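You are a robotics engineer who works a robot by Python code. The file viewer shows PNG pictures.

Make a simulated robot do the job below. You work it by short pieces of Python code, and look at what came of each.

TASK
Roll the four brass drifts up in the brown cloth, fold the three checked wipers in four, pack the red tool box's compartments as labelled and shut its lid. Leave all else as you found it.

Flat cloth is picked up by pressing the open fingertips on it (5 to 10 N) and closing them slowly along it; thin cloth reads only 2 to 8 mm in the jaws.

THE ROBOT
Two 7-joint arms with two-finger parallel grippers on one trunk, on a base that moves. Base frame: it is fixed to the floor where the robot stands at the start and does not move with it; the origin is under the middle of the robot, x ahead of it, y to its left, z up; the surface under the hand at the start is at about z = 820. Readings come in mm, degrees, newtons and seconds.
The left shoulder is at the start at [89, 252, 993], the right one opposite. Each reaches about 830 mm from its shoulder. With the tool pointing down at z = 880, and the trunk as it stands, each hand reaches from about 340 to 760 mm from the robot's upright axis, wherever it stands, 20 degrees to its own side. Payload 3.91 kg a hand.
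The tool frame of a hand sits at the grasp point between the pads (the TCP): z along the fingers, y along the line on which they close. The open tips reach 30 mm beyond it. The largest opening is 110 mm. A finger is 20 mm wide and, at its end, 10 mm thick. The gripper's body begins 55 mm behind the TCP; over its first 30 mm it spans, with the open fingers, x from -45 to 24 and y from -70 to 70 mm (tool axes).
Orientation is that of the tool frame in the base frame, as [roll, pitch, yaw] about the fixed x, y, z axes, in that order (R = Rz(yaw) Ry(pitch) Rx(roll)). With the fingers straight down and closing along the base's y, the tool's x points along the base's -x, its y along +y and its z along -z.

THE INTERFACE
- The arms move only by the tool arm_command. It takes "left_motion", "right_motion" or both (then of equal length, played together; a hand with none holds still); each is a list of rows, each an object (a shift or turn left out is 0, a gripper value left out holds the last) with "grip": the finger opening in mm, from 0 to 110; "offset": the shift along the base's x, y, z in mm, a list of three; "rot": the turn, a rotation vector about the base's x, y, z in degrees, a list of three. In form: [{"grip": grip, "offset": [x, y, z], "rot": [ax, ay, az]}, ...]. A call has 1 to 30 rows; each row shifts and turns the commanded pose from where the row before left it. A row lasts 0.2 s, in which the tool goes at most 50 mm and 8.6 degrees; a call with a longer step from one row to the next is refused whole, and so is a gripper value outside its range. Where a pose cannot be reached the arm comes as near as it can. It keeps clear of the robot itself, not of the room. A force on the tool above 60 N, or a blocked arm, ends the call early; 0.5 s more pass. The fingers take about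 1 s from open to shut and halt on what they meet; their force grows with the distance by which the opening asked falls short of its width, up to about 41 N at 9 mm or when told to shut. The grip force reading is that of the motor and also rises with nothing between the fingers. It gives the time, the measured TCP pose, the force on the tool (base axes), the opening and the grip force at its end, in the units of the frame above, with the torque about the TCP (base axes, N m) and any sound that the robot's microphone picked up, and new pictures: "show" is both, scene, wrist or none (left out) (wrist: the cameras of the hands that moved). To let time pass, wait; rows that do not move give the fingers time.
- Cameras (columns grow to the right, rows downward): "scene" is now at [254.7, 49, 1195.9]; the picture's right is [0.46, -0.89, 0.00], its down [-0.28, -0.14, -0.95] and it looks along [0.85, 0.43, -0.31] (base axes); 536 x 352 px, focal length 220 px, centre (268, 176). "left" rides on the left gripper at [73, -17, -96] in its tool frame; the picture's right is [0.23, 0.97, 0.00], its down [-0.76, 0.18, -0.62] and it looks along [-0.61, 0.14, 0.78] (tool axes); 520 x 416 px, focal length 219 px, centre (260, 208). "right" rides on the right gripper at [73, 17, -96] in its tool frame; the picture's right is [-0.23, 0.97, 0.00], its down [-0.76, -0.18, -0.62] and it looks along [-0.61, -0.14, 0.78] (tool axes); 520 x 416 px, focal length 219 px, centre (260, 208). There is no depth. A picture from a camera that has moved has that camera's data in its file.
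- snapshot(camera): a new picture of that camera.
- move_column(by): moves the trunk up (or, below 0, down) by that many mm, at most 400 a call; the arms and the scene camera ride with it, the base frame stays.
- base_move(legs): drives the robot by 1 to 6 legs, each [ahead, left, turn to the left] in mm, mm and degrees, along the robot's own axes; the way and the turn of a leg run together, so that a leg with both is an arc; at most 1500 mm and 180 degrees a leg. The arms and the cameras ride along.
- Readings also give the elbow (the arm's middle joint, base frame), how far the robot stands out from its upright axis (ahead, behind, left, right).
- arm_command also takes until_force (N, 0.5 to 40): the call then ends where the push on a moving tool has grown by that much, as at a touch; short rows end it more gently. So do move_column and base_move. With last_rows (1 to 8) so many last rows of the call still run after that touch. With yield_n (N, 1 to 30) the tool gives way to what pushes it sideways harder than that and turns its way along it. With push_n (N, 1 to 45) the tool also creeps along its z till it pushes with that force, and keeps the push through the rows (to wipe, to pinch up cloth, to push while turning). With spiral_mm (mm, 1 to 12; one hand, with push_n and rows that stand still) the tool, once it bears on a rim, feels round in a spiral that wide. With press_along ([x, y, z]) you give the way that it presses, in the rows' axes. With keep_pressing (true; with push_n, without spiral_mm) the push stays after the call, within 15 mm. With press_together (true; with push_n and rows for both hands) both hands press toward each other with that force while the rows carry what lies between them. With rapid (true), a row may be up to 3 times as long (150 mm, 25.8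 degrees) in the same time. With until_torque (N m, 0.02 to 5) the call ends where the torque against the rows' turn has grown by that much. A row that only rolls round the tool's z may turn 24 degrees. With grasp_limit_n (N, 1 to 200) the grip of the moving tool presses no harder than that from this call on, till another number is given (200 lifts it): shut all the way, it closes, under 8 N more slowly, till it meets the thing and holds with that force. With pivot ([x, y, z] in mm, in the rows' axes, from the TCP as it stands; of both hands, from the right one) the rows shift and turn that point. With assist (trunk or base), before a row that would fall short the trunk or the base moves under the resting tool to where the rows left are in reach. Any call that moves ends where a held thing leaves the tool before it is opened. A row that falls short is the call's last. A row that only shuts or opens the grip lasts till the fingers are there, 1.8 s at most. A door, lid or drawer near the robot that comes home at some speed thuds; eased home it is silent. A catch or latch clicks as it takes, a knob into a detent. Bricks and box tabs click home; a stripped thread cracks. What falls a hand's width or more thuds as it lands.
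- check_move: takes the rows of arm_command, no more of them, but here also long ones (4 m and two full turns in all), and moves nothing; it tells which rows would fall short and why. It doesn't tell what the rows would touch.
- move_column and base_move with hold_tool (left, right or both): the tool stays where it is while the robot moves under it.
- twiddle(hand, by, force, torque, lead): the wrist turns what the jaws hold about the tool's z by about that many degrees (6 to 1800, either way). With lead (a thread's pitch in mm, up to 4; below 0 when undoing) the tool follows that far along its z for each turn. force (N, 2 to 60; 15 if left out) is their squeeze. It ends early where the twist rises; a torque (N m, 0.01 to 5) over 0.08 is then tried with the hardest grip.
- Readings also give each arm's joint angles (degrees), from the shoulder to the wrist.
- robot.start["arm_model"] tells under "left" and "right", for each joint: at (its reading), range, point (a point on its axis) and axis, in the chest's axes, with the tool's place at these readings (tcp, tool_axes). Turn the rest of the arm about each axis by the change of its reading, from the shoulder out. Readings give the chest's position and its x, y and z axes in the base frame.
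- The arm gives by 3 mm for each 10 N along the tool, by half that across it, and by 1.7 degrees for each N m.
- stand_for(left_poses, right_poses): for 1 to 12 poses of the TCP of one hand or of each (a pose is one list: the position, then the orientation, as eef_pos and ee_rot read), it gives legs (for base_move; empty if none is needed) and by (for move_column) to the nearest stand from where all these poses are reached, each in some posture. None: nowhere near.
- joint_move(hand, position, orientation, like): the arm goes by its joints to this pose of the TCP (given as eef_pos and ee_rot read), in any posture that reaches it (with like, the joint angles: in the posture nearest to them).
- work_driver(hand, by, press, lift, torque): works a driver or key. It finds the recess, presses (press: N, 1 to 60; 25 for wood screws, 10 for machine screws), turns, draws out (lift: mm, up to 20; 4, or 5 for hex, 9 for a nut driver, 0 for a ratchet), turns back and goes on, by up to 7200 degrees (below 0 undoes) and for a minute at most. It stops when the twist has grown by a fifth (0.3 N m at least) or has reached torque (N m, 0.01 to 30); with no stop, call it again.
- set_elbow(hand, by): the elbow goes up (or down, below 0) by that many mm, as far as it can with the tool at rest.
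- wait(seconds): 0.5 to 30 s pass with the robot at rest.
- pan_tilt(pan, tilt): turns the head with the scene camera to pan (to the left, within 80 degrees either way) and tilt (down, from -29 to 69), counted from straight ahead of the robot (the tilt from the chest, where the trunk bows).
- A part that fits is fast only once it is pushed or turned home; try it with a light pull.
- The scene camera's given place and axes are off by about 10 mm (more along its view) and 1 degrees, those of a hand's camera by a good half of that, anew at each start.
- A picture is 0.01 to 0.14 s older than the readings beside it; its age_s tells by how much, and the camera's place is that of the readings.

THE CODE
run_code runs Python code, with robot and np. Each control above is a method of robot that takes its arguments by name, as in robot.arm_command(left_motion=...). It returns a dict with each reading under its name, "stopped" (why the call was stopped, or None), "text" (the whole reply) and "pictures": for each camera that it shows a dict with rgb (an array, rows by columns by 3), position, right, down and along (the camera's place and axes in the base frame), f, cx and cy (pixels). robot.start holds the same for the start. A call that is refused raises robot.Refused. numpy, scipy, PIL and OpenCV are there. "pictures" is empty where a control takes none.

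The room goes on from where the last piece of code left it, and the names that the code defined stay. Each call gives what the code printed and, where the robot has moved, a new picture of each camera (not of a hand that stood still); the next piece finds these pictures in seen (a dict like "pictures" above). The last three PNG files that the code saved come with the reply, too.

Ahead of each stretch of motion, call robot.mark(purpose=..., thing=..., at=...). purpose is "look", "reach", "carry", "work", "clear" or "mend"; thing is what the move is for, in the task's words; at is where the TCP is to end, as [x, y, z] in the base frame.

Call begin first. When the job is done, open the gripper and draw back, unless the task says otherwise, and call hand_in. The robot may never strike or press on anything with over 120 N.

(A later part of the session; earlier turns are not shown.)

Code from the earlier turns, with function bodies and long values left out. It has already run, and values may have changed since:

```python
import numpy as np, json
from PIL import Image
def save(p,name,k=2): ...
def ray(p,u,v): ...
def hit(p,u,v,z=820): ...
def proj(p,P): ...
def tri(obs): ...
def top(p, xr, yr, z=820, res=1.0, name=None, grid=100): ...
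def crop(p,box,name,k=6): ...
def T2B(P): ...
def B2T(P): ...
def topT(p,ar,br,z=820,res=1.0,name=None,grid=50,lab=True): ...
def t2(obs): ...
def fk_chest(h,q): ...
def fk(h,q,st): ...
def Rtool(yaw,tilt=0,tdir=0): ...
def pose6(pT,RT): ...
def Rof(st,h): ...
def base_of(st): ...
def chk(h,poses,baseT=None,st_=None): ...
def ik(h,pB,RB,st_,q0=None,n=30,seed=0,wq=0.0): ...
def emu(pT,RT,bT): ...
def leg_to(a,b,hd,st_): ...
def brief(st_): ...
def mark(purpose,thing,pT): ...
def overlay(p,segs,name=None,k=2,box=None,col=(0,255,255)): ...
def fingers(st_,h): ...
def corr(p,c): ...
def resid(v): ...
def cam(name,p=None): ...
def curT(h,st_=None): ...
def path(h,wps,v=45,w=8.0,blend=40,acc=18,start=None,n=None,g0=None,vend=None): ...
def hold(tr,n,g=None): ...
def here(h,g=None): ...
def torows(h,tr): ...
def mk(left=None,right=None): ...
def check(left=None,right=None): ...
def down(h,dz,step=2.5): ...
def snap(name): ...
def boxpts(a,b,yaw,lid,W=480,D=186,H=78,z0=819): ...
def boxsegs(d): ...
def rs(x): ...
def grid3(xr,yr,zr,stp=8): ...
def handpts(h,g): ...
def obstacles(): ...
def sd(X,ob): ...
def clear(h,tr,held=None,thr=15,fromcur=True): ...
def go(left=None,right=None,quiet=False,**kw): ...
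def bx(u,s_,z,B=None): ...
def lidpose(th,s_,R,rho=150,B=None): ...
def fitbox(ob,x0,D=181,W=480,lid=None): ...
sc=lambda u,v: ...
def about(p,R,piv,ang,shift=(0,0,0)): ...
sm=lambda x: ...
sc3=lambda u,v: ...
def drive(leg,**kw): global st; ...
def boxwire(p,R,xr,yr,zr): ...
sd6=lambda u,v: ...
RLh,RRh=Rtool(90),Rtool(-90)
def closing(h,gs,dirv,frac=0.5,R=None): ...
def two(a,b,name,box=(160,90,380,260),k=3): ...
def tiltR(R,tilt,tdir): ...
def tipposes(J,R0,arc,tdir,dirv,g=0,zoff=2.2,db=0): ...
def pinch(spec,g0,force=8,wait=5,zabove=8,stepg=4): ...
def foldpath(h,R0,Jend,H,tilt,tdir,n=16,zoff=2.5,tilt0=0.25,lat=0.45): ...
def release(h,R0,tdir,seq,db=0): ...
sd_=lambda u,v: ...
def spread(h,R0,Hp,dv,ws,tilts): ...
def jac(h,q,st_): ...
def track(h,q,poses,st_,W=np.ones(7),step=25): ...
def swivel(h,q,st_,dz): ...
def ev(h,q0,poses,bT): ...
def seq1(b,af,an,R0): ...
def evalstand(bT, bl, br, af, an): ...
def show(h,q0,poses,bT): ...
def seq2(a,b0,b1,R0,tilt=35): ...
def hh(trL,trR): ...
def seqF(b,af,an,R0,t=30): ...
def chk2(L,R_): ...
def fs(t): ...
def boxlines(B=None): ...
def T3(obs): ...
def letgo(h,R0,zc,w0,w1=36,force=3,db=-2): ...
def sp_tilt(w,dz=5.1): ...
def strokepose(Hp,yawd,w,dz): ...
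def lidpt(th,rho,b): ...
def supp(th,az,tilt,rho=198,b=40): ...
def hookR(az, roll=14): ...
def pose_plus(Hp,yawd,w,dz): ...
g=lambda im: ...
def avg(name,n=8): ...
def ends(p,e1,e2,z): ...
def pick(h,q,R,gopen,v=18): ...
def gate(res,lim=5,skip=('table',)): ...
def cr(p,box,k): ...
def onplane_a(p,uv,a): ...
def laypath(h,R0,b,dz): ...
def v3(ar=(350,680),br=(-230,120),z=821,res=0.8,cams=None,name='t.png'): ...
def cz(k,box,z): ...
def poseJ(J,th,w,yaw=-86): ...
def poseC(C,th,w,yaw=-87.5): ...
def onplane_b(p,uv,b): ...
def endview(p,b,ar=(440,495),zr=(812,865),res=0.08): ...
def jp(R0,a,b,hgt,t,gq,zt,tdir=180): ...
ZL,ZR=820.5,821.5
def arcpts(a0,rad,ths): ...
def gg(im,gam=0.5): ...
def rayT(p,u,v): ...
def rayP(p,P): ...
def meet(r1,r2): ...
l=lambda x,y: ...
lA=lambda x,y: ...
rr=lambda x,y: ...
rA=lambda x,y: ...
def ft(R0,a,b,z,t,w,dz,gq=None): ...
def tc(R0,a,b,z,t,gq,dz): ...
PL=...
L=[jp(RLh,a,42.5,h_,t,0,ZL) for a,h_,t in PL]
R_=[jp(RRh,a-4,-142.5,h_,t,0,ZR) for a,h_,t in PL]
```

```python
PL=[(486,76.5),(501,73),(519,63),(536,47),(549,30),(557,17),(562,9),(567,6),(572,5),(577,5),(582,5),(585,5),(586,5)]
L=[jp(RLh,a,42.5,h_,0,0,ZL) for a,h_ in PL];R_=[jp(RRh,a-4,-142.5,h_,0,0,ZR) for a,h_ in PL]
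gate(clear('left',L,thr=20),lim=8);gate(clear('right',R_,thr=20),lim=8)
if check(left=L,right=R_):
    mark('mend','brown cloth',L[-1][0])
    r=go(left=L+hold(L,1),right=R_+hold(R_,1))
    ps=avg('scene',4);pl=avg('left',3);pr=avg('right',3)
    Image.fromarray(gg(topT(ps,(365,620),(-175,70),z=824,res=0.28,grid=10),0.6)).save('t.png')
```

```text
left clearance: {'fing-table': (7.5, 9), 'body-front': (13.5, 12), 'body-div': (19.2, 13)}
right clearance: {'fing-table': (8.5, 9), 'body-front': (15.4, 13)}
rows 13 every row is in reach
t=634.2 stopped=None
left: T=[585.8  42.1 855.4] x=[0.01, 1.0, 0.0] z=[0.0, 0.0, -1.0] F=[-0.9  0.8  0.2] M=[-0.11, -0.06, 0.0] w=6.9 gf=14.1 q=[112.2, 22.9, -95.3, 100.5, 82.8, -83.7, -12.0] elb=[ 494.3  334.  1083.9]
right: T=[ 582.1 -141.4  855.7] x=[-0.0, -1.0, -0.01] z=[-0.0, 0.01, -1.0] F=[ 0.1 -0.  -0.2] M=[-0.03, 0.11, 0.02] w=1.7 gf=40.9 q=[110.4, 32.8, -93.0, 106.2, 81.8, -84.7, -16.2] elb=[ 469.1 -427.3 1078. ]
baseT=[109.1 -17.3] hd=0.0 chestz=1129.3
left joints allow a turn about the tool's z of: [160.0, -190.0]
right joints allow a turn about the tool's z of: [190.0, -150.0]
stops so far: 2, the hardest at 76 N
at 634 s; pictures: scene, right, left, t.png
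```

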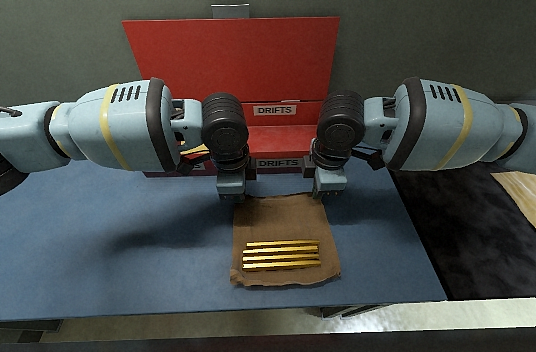

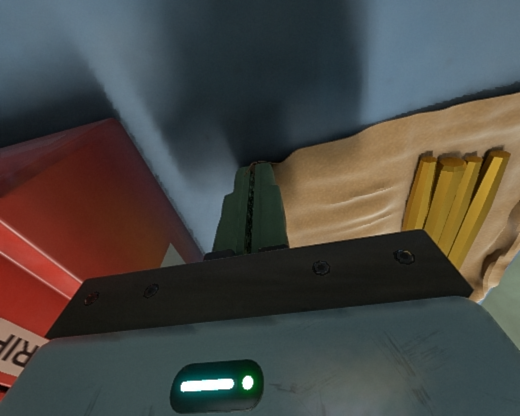

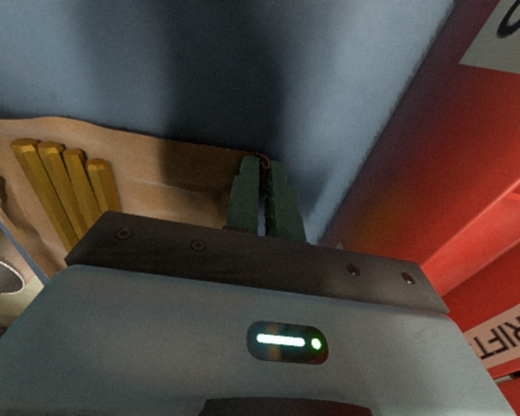

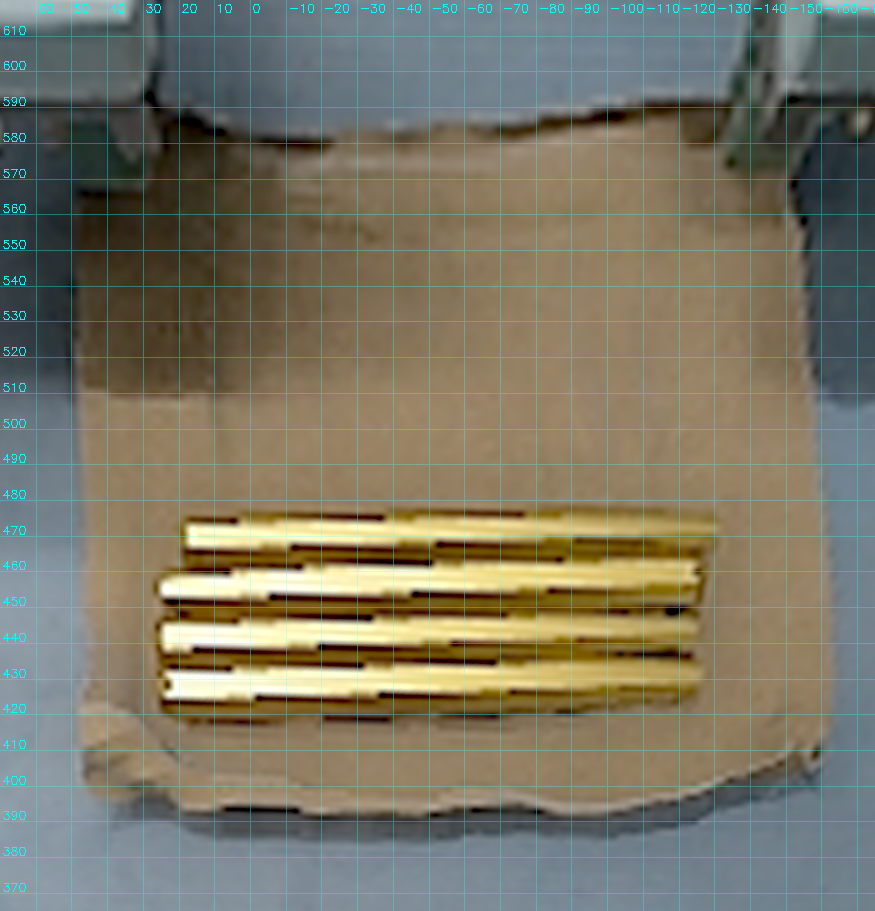

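```python
trs={}
for h,R0,a0,b,zt,end in (('left',RLh,586,42.3,ZL,(404,36,884)),('right',RRh,582,-142,ZR,(406,-141,888))):
    tr=[jp(R0,a0+x,b,5+dz,0,gq,zt) for x,dz,gq in [(-2,0,0),(-2,0,15),(0,1,20),(1,8,22),(0,22,22)]]
    tr+=path(h,[((545,b,900),R0,22),((430,end[1],900),R0,24),(end,R0,24)],start=tr[-1][:2],g0=22,v=40,acc=12,n=9,blend=20)
    trs[h]=tr
print([len(v) for v in trs.values()],min(hh(trs['left'],trs['right'])))
gate(clear('left',trs['left']));gate(clear('right',trs['right']))
if check(**trs):
    mark('reach','near edge of the brown cloth',(404,36,850))
    r=go(**trs)
    pl=avg('left',3);pr=avg('right',3);ps=avg('scene',3)
    Image.fromarray(g(np.hstack([topT(pl,(365,490),(-30,70),z=821,res=0.22,grid=10),topT(ps,(365,490),(-130,25),z=824,res=0.22,grid=10),topT(pr,(365,490),(-175,-75),z=821,res=0.22,grid=10)]))).save('t.png')
    Image.fromarray(np.hstack([cr(pl,(210,110,330,230),5),cr(pr,(200,110,320,230),5)])).save('w.png')
```

```text
[14, 14] 47
left clearance: {'fing-table': (7.5, 1), 'body-front': (13.6, 1)}
right clearance: {'fing-table': (8.5, 1)}
rows 14 every row is in reach
t=637.5 stopped=None
left: T=[404.   36.2 883.6] x=[-0.0, 1.0, 0.0] z=[-0.0, 0.0, -1.0] F=[-0.3  0.6  0. ] M=[-0.07, -0.06, 0.01] w=22.8 gf=0.1 q=[113.5, 22.3, -96.0, 134.5, 81.5, -87.6, 23.0] elb=[ 496.2  330.2 1091. ]
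right: T=[ 406.5 -142.1  888.8] x=[-0.0, -1.0, 0.01] z=[0.0, -0.01, -1.0] F=[0.5 0.  0. ] M=[-0.04, 0.09, 0.0] w=22.4 gf=0.1 q=[112.3, 36.2, -94.2, 141.7, 81.0, -89.3, 15.7] elb=[ 460.5 -444.5 1089. ]
baseT=[109.2 -17.2] hd=0.0 chestz=1130.0
left joints allow a turn about the tool's z of: [190.0, -150.0]
right joints allow a turn about the tool's z of: [160.0, -190.0]
stops so far: 2, the hardest at 76 N
at 638 s; pictures: scene, right, left, t.png, w.png
```

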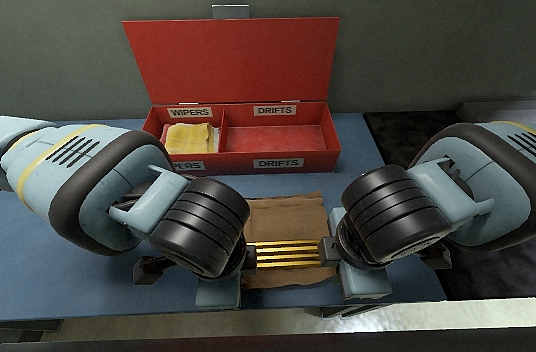

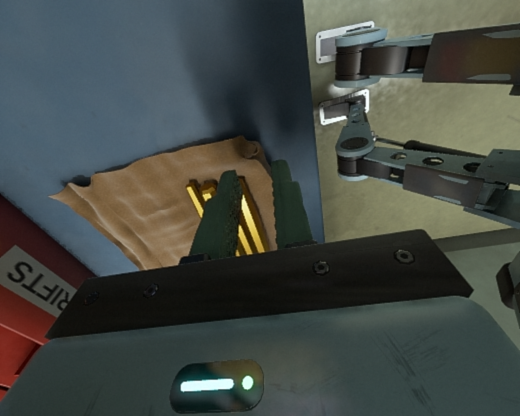

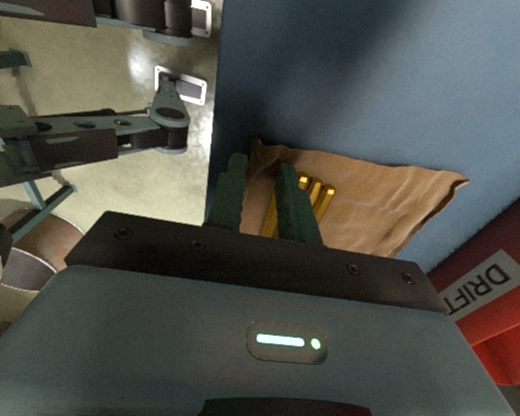

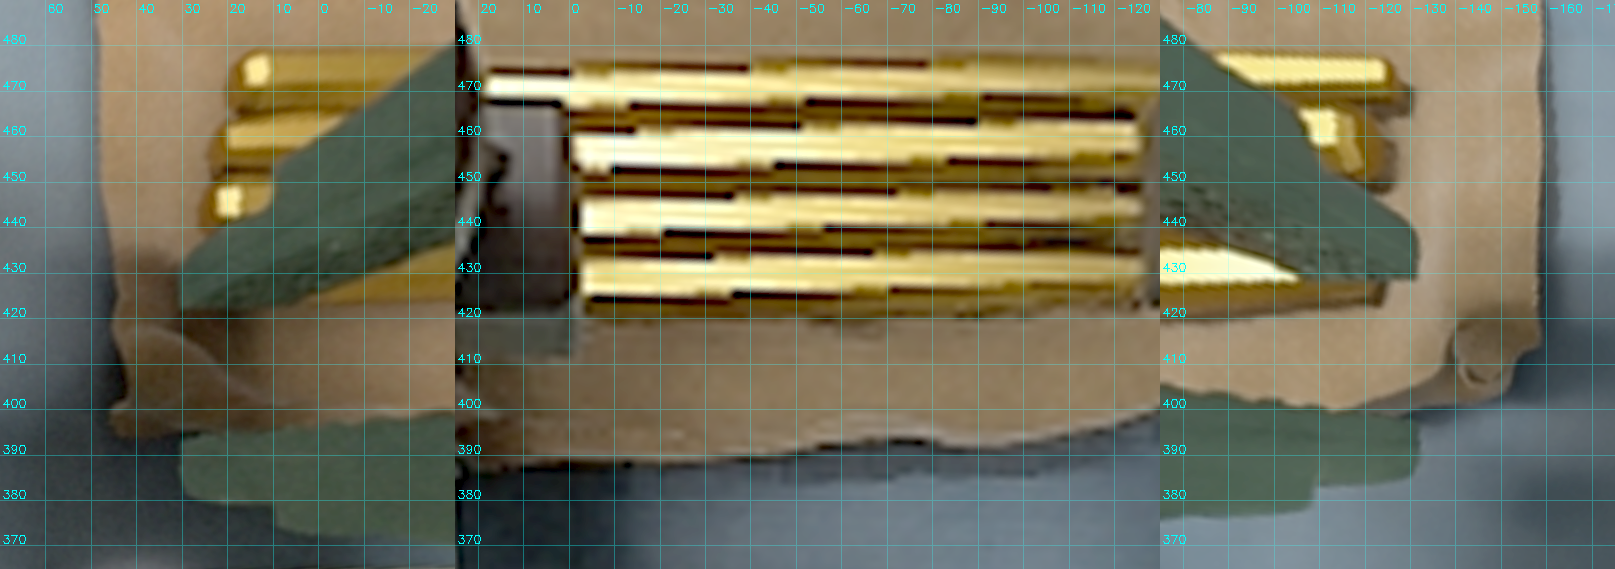

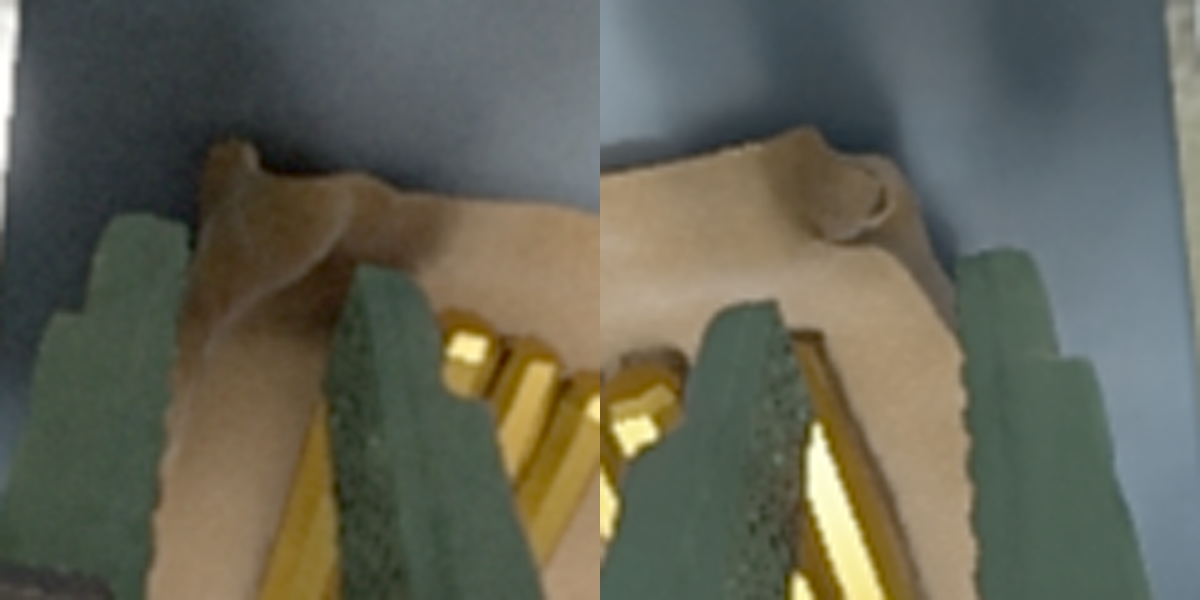

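```python
R_=[jp(RRh,a,-143.5,h_,0,gq,ZR) for a,h_,gq in [(407.5,33,27),(408.5,24,30),(409,14,30),(409,7,30),(409,4.5,30),(408,4.5,23),(407,4.5,17),(406.5,4.5,12),(406.5,4.5,0),(406.5,4.5,0),(406.5,4.5,0)]]
L=path('left',[((399,35.5,864),RLh,20)],v=8,acc=4);L+=hold(L,len(R_)-len(L))
mark('work','near edge of the brown cloth',(401,35.5,849))
go(left=L,right=R_,quiet=True)
r=pinch({'left':((399,35.5),RLh,(0.3,0,0))},20,force=8,stepg=4,wait=4)
pr=snap('right');pl=snap('left')
Image.fromarray(np.hstack([cr(pl,(210,110,330,230),5),cr(pr,(200,110,320,230),5)])).save('w.png')
```

```text
t=649.0 stopped=None
left: T=[400.6  35.  848.8] x=[0.0, 1.0, 0.0] z=[0.0, 0.0, -1.0] F=[-0.8  1.7  8.5] M=[0.0, -0.09, 0.01] w=1.7 gf=40.7 q=[109.7, 21.6, -100.1, 133.4, 75.1, -86.2, 23.1] elb=[ 493.7  326.7 1068. ]
right: T=[ 406.3 -142.8  855.8] x=[0.01, -1.0, -0.0] z=[0.0, 0.0, -1.0] F=[0.2 0.  0. ] M=[-0.01, 0.04, 0.01] w=2.0 gf=2.6 q=[108.1, 36.8, -97.8, 140.5, 74.1, -87.3, 14.1] elb=[ 454.8 -447.4 1066.9]
baseT=[109.2 -17.2] hd=0.0 chestz=1130.0
left joints allow a turn about the tool's z of: [200.0, -160.0]
stops so far: 2, the hardest at 76 N
at 649 s; pictures: scene, right, left, w.png
```

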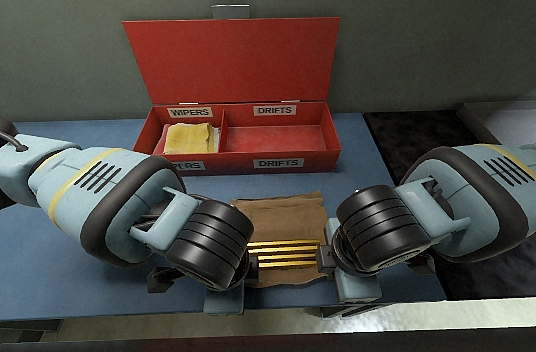

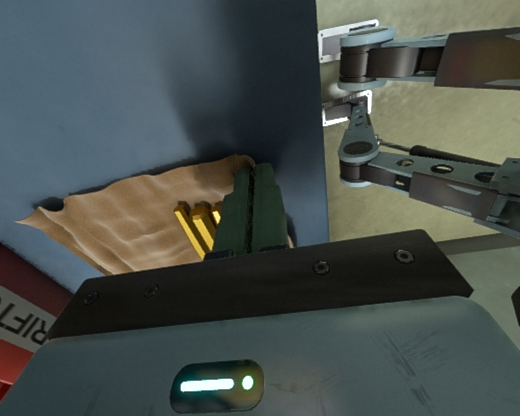

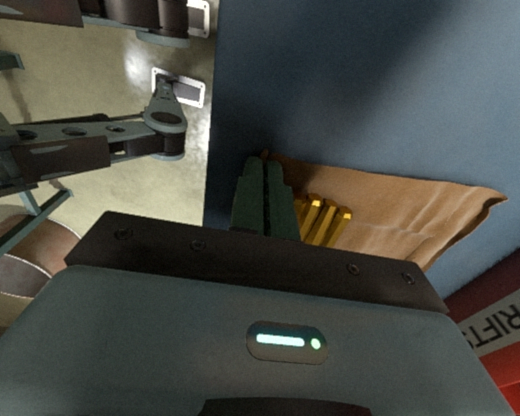

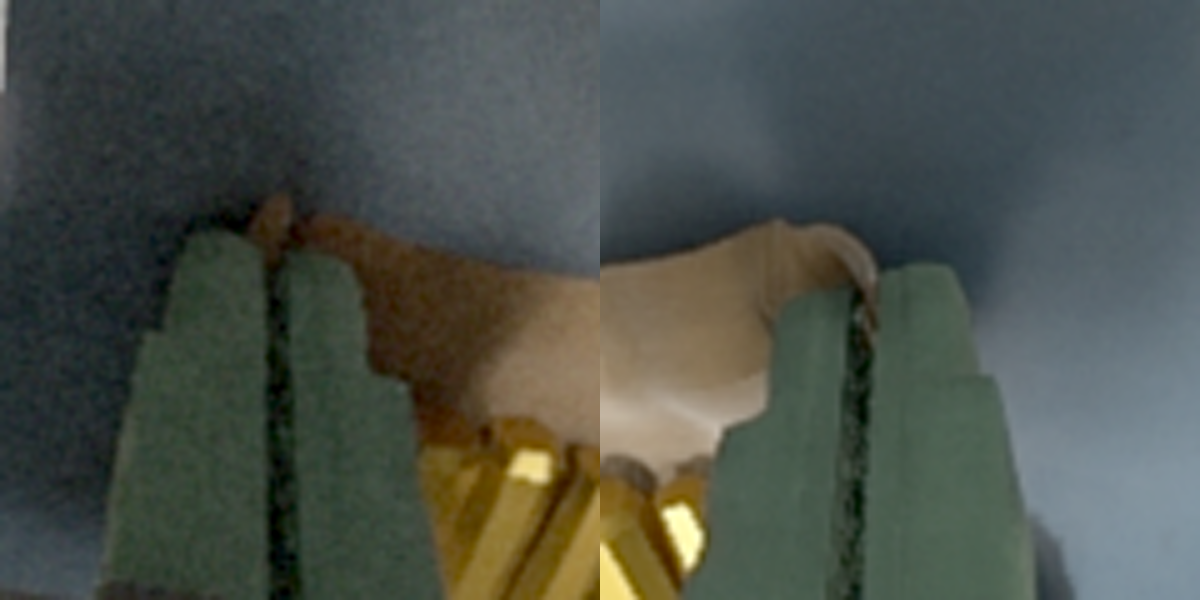

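```python
arcL=[(401,4,0),(402,10,1),(405,16,4),(410,21,9),(417,24,14),(425,25,19),(433,24,24),(440,22,28),(446,20.5,31),(452,19.5,33),(458,19,35),(464,18.5,35),(470,18,35),(475,18,35),(478,18,35)]
arcR=[(406.5,7,0),(407,11,1),(409,16,4),(412,20,9),(417,22.5,14),(422,23.5,19),(428,23,24),(434,21,28),(440,19.5,31),(446,18.5,33),(452,18,35),(458,17.5,35),(464,17,35),(469,17,35),(472,17,35)]
L=[jp(RLh,a,35+min(4.5,i*0.9),h_+2.2,t,0,ZL) for i,(a,h_,t) in enumerate(arcL)];R_=[jp(RRh,a,-143,h_,t,0,ZR) for a,h_,t in arcR]
gate(clear('left',L,thr=20));gate(clear('right',R_,thr=20))
if check(left=L,right=R_):
    mark('work','near edge of the brown cloth',L[-1][0])
    r=go(left=L+hold(L,2),right=R_+hold(R_,2))
    pl=snap('left');pr=snap('right');ps=avg('scene',3)
    Image.fromarray(g(topT(ps,(395,610),(-180,80),z=830,res=0.25,grid=10))).save('t.png')
    Image.fromarray(np.hstack([cr(pl,(200,110,340,250),4),cr(pr,(190,110,330,250),4)])).save('w.png')
```

```text
left clearance: {'fing-table': (8.7, 1)}
right clearance: {'fing-table': (10.5, 1)}
rows 15 every row is in reach
t=652.5 stopped=None
left: T=[495.7  39.4 862.6] x=[0.0, 1.0, 0.0] z=[-0.58, 0.0, -0.82] F=[-0.6  0.1 -0.2] M=[-0.05, -0.04, 0.02] w=1.7 gf=41.0 q=[106.1, 21.3, -91.4, 94.3, 112.0, -95.1, -16.2] elb=[ 491.6  324.4 1050. ]
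right: T=[ 489.5 -142.9  862.8] x=[-0.01, -1.0, 0.01] z=[-0.57, -0.0, -0.82] F=[0.1 0.7 0.7] M=[-0.03, 0.0, 0.02] w=2.0 gf=2.8 q=[106.2, 31.5, -91.7, 101.4, 111.1, -96.4, -18.9] elb=[ 468.8 -419.8 1054.9]
baseT=[109.2 -17.2] hd=0.0 chestz=1128.5
left joints allow a turn about the tool's z of: [160.0, -220.0]
right joints allow a turn about the tool's z of: [220.0, -150.0]
stops so far: 2, the hardest at 76 N
at 653 s; pictures: scene, right, left, t.png, w.png
```

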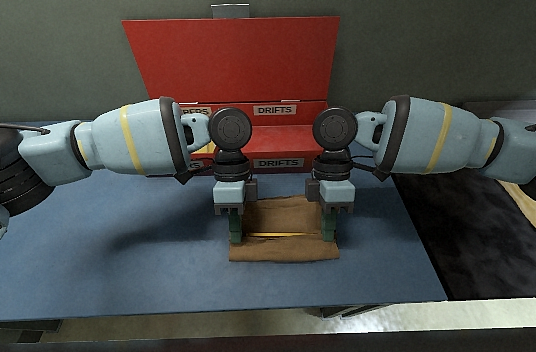

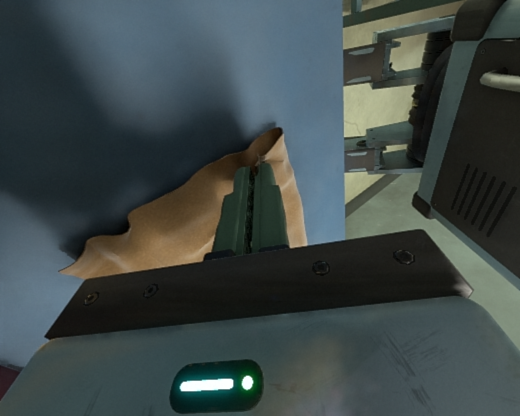

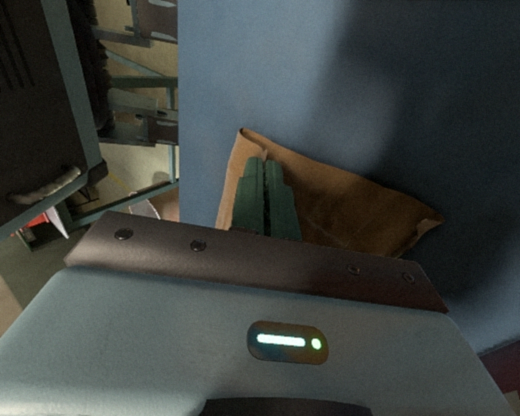

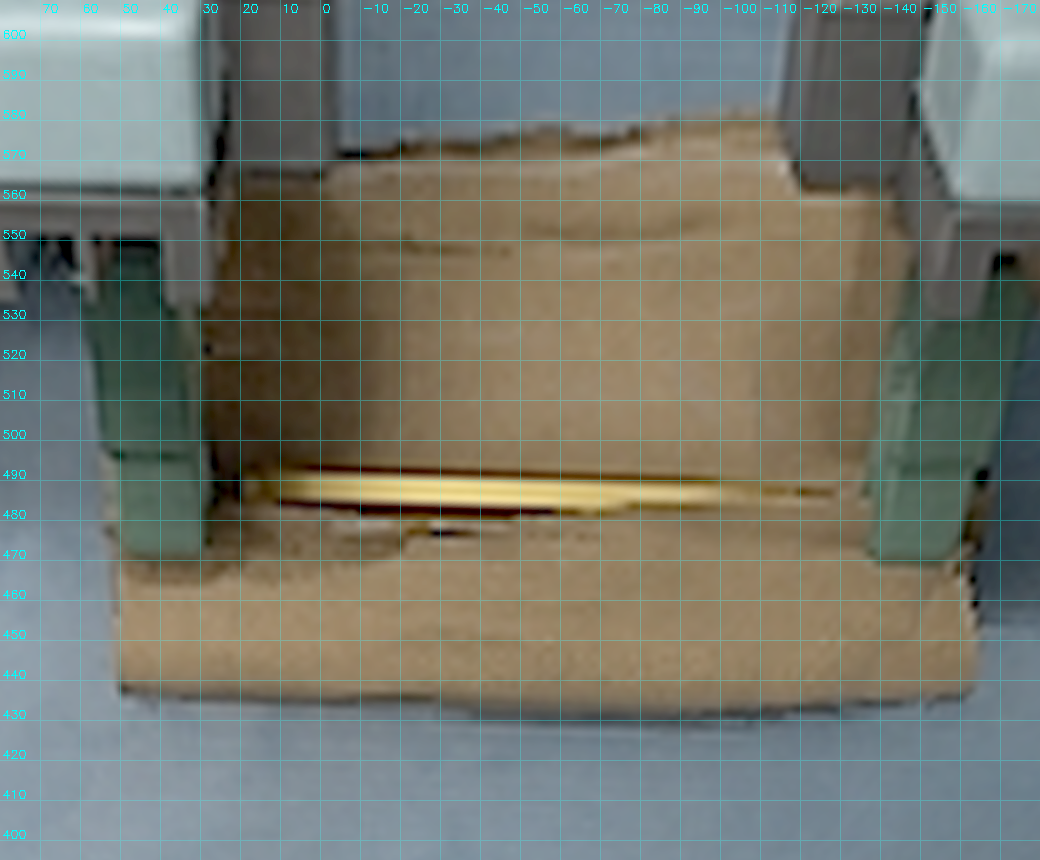

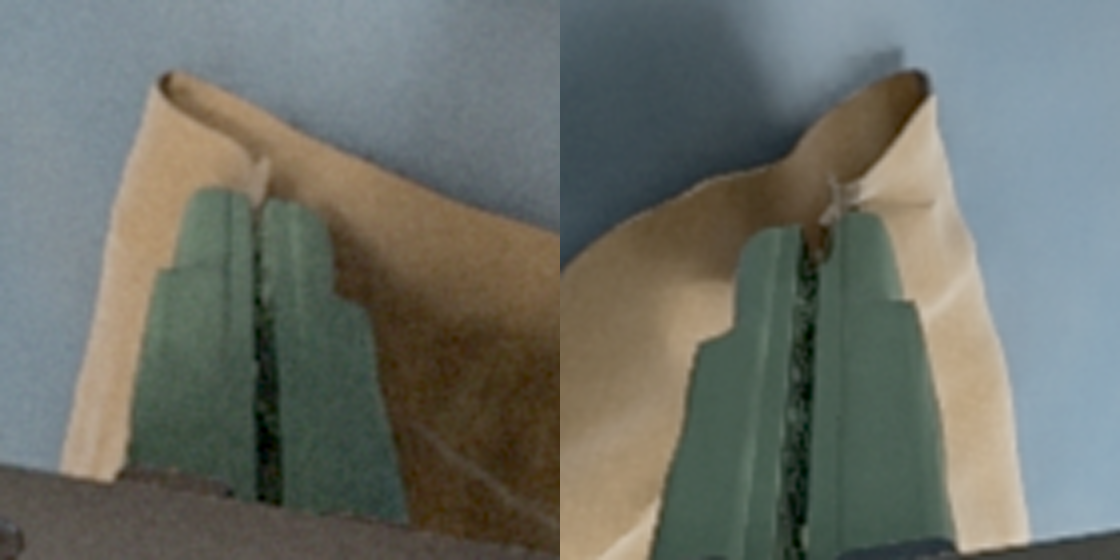

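```python
trs={}
for h,R0,a0,b,h0,zt,end in (('left',RLh,478,39.5,18,ZL,(574,37,876)),('right',RRh,472,-143,17,ZR,(572,-137,877))):
    tr=[jp(R0,a0+x,b,h0+dz,35,gq,zt) for x,dz,gq in [(0,-1,0),(1,-1.5,14),(4,-3,14),(9,-4.5,14),(15,-5.5,14),(21,-5.5,14),(28,-3,14),(36,4,14)]]
    tr+=path(h,[((end[0]-22,end[1],886),tiltR(R0,10,180),20),(end,R0,22)],start=tr[-1][:2],g0=14,v=20,acc=8,n=7)
    trs[h]=tr
print([len(v) for v in trs.values()],min(hh(trs['left'],trs['right'])))
gate(clear('left',trs['left']));gate(clear('right',trs['right']))
if check(**trs):
    mark('reach','far edge of the brown cloth',(574,37,849))
    r=go(**trs)
    pl=avg('left',3);pr=avg('right',3);ps=avg('scene',3)
    Image.fromarray(g(np.hstack([topT(pl,(410,620),(-30,70),z=821,res=0.28,grid=10),topT(ps,(410,620),(-175,70),z=828,res=0.28,grid=10),topT(pr,(410,620),(-175,-75),z=821,res=0.28,grid=10)]))).save('t.png')
    Image.fromarray(cr(pl,(50,75,330,235),4)).save('l.png');Image.fromarray(cr(pr,(200,80,480,250),4)).save('r.png')
```

```text
[15, 15] 44
left clearance: {'fing-table': (5.2, 5), 'body-front': (14.9, 8)}
right clearance: {'fing-table': (5.2, 5)}
rows 15 every row is in reach
t=655.9 stopped=None
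left: T=[574.2  37.3 876.6] x=[0.01, 1.0, -0.0] z=[-0.0, -0.0, -1.0] F=[-0.7  1.1  0.5] M=[-0.12, -0.14, 0.0] w=20.8 gf=0.1 q=[113.9, 23.1, -93.9, 103.1, 85.1, -85.3, -9.9] elb=[ 494.8  335.  1092.9]
right: T=[ 571.2 -136.4  877.1] x=[0.01, -1.0, 0.0] z=[0.0, -0.0, -1.0] F=[ 0.1 -0.1  0. ] M=[0.01, 0.02, 0.02] w=20.8 gf=0.0 q=[113.6, 32.7, -93.5, 109.1, 84.2, -85.7, -13.7] elb=[ 471.4 -427.3 1093.9]
baseT=[109.2 -17.2] hd=0.0 chestz=1129.0
left joints allow a turn about the tool's z of: [160.0, -180.0]
right joints allow a turn about the tool's z of: [190.0, -150.0]
stops so far: 2, the hardest at 76 N
at 656 s; pictures: scene, right, left, t.png, l.png, r.png
```

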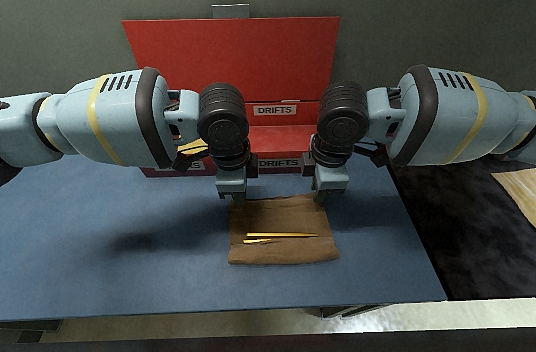

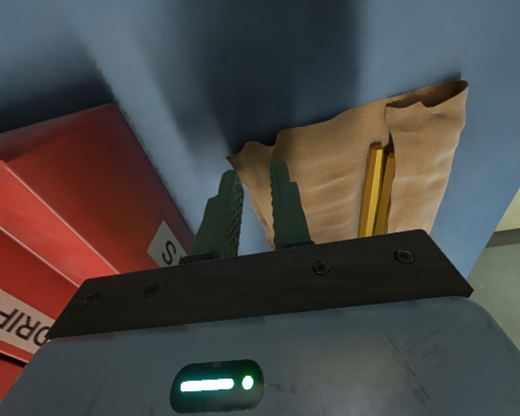

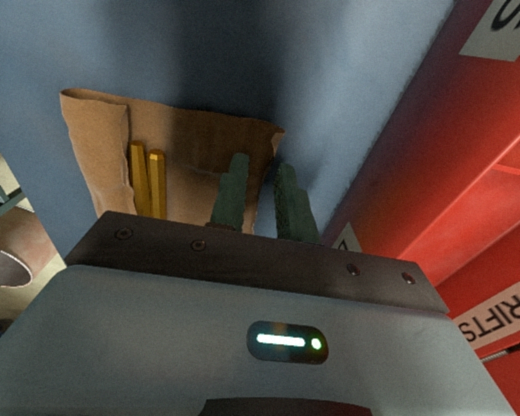

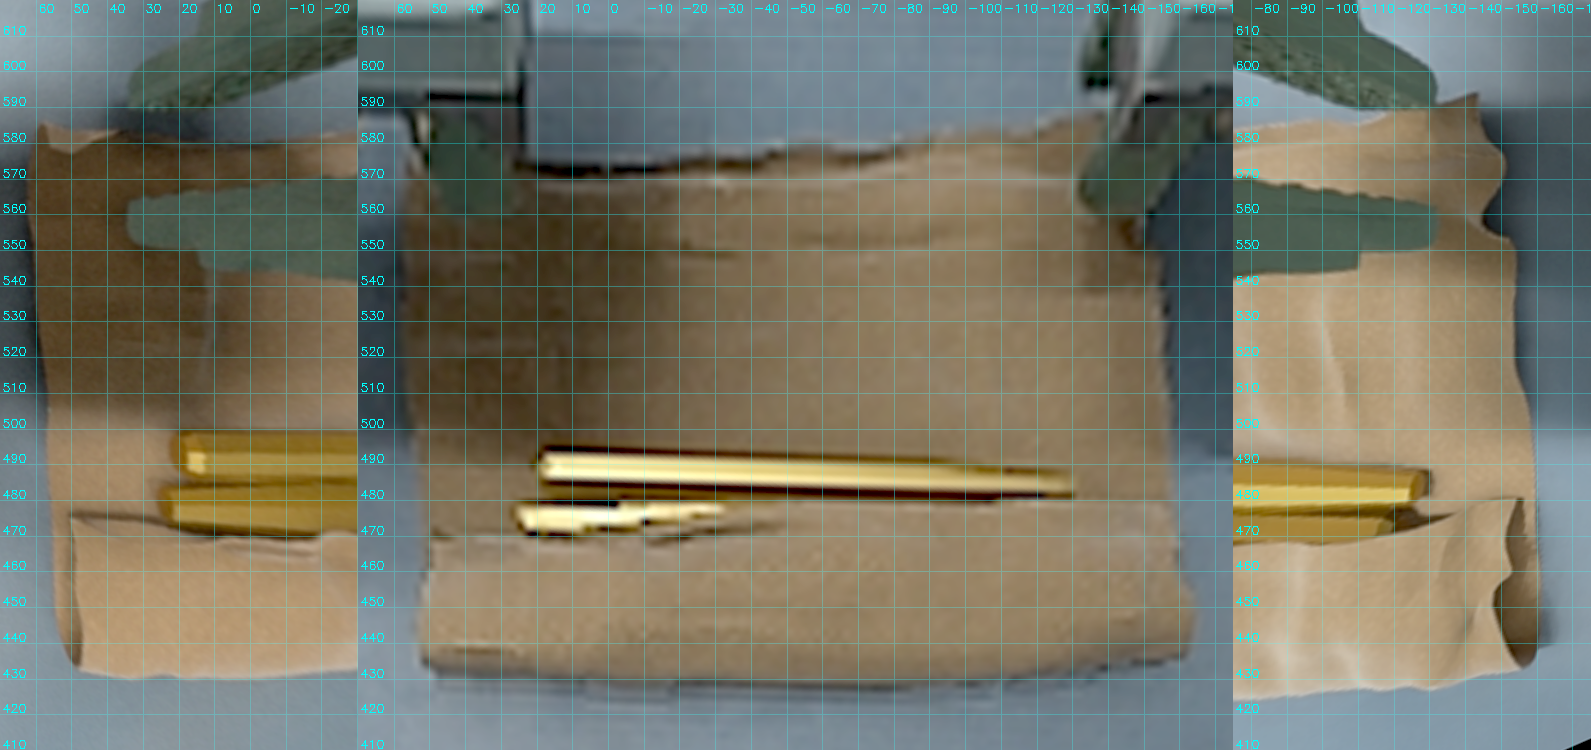

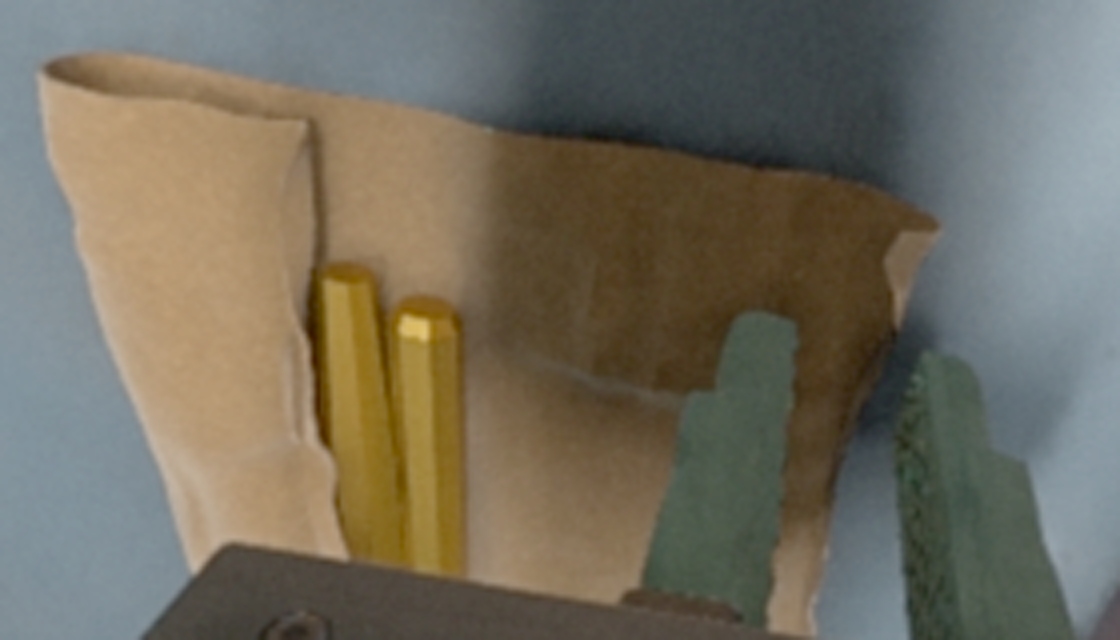

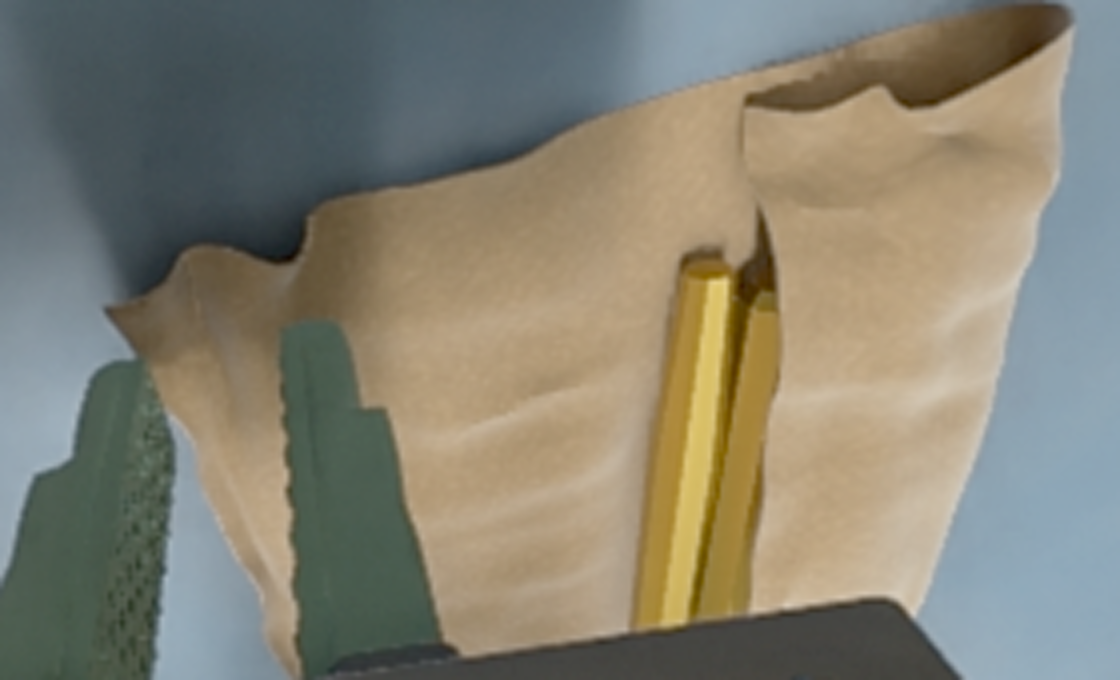

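```python
L=[jp(RLh,a,43,h_,0,gq,ZL) for a,h_,gq in [(576,21,23),(578,13,25),(579,6,25),(579,2.2,25),(579,1.8,25),(577,1.8,18),(575,1.8,12),(574,1.8,0),(574,1.8,0),(574,1.8,0)]]
L[0][0][1]=39.5;L[1][0][1]=42
R_=[jp(RRh,a,-135,h_,0,gq,ZR) for a,h_,gq in [(575,22,25),(579,14,28),(581,7,28),(581,2.5,28),(581,1.8,28),(579,1.8,20),(577,1.8,13),(575.5,1.8,0),(575.5,1.8,0),(575.5,1.8,0)]]
gate(clear('left',L));gate(clear('right',R_))
mark('work','far edge of the brown cloth',L[-1][0])
r=go(left=L,right=R_)
pr=snap('right');pl=snap('left')
Image.fromarray(np.hstack([cr(pl,(210,110,330,230),5),cr(pr,(200,110,320,230),5)])).save('w.png')
```

```text
left clearance: {'fing-table': (4.3, 10), 'body-front': (12.3, 5)}
right clearance: {'fing-table': (5.3, 10), 'body-front': (12.9, 5)}
t=658.4 stopped=None
left: T=[574.2  43.3 852. ] x=[-0.0, 1.0, 0.01] z=[0.0, 0.01, -1.0] F=[-0.2  0.7  0.4] M=[-0.09, -0.04, 0.0] w=1.3 gf=40.9 q=[111.7, 23.6, -95.4, 103.0, 82.0, -83.8, -9.6] elb=[ 492.7  338.  1080. ]
right: T=[ 576.2 -135.1  853.4] x=[0.0, -1.0, -0.01] z=[-0.01, 0.01, -1.0] F=[0.6 0.2 0.9] M=[0.0, 0.08, 0.01] w=1.7 gf=40.9 q=[111.0, 32.1, -94.3, 106.9, 82.0, -83.8, -14.7] elb=[ 471.4 -424.  1079.9]
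baseT=[109.2 -17.2] hd=0.0 chestz=1129.0
left joints allow a turn about the tool's z of: [160.0, -180.0]
right joints allow a turn about the tool's z of: [190.0, -150.0]
stops so far: 2, the hardest at 76 N
at 658 s; pictures: scene, right, left, w.png
```

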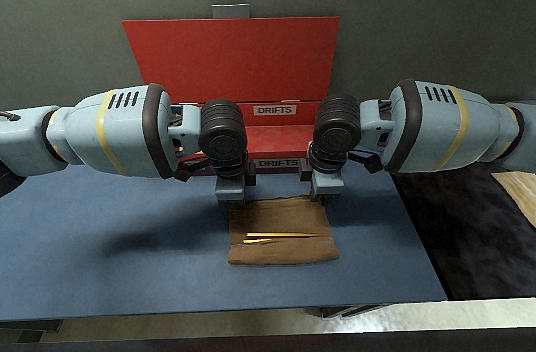

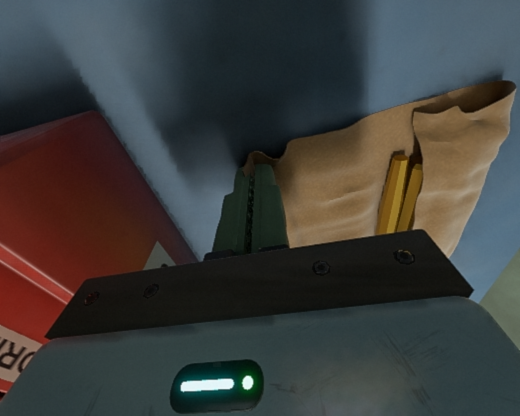

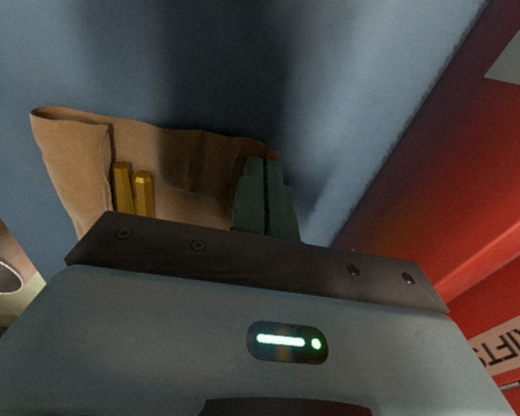

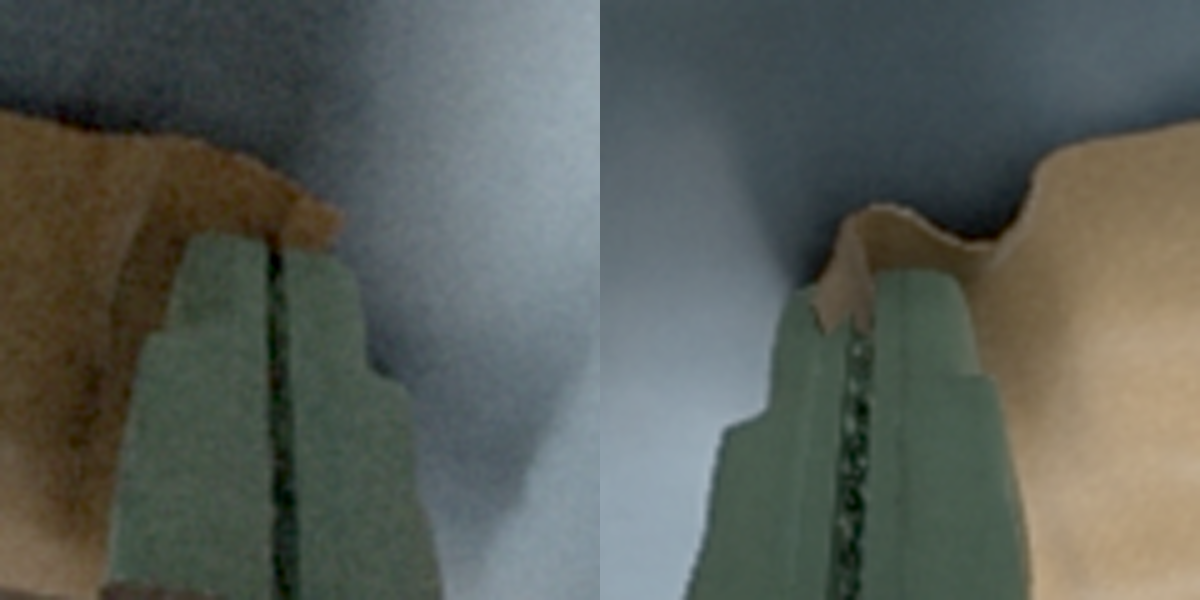

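```python
def wind(hinge,rad,rad2):
    P=[(hinge+rad*np.cos(np.radians(t)),2+rad*np.sin(np.radians(t))) for t in (4,13,27,44,62,80)]
    P+=[(hinge+rad2*np.cos(np.radians(t))*k,14+rad2*np.sin(np.radians(t))*k) for t,k in ((98,1.03),(116,1.0),(133,1.0),(148,1.0),(160,1.0),(169,1.0),(174,1.0))]
    return P
PL=wind(495,75.5,59);PR=wind(488,84,67)
L=[jp(RLh,a,43.3-min(1.5,0.3*i),h_,0,0,ZL) for i,(a,h_) in enumerate(PL)];R_=[jp(RRh,a,-135.3-min(4,0.6*i),h_,0,0,ZR) for i,(a,h_) in enumerate(PR)]
print(np.round(PL).tolist(),np.round(PR).tolist())
if check(left=L,right=R_):
    mark('work','brown cloth',L[-1][0])
    r=go(left=L+hold(L,1),right=R_+hold(R_,1))
    ps=avg('scene',3);pl=avg('left',3);pr=avg('right',3)
    Image.fromarray(gg(topT(ps,(395,520),(-175,70),z=828,res=0.22,grid=10),0.6)).save('t.png')
    Image.fromarray(np.hstack([cr(pl,(220,100,380,250),4),cr(pr,(140,100,300,250),4)])).save('w.png')
```

```text
[[570.0, 7.0], [569.0, 19.0], [562.0, 36.0], [549.0, 54.0], [530.0, 69.0], [508.0, 76.0], [487.0, 74.0], [469.0, 67.0], [455.0, 57.0], [445.0, 45.0], [440.0, 34.0], [437.0, 25.0], [436.0, 20.0]] [[572.0, 8.0], [570.0, 21.0], [563.0, 40.0], [548.0, 60.0], [527.0, 76.0], [503.0, 85.0], [478.0, 82.0], [459.0, 74.0], [442.0, 63.0], [431.0, 50.0], [425.0, 37.0], [422.0, 27.0], [421.0, 21.0]]
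rows 13 every row is in reach
t=661.5 stopped=None
left: T=[435.6  41.3 870.2] x=[-0.0, 1.0, -0.0] z=[-0.0, -0.0, -1.0] F=[-0.4 -0.9  0.3] M=[-0.11, -0.07, 0.0] w=1.3 gf=41.0 q=[113.0, 24.7, -96.8, 129.9, 80.6, -86.1, 16.1] elb=[ 491.5  343.7 1085.8]
right: T=[ 421.4 -139.6  871.5] x=[0.0, -1.0, 0.0] z=[0.0, -0.0, -1.0] F=[0.4 1.4 0. ] M=[0.05, 0.06, 0.01] w=1.7 gf=40.9 q=[111.8, 36.1, -96.5, 138.6, 78.6, -87.4, 12.9] elb=[ 460.5 -444.3 1082. ]
baseT=[109.2 -17.2] hd=0.0 chestz=1127.9
left joints allow a turn about the tool's z of: [190.0, -160.0]
right joints allow a turn about the tool's z of: [160.0, -180.0]
stops so far: 2, the hardest at 76 N
at 662 s; pictures: scene, right, left, t.png, w.png
```

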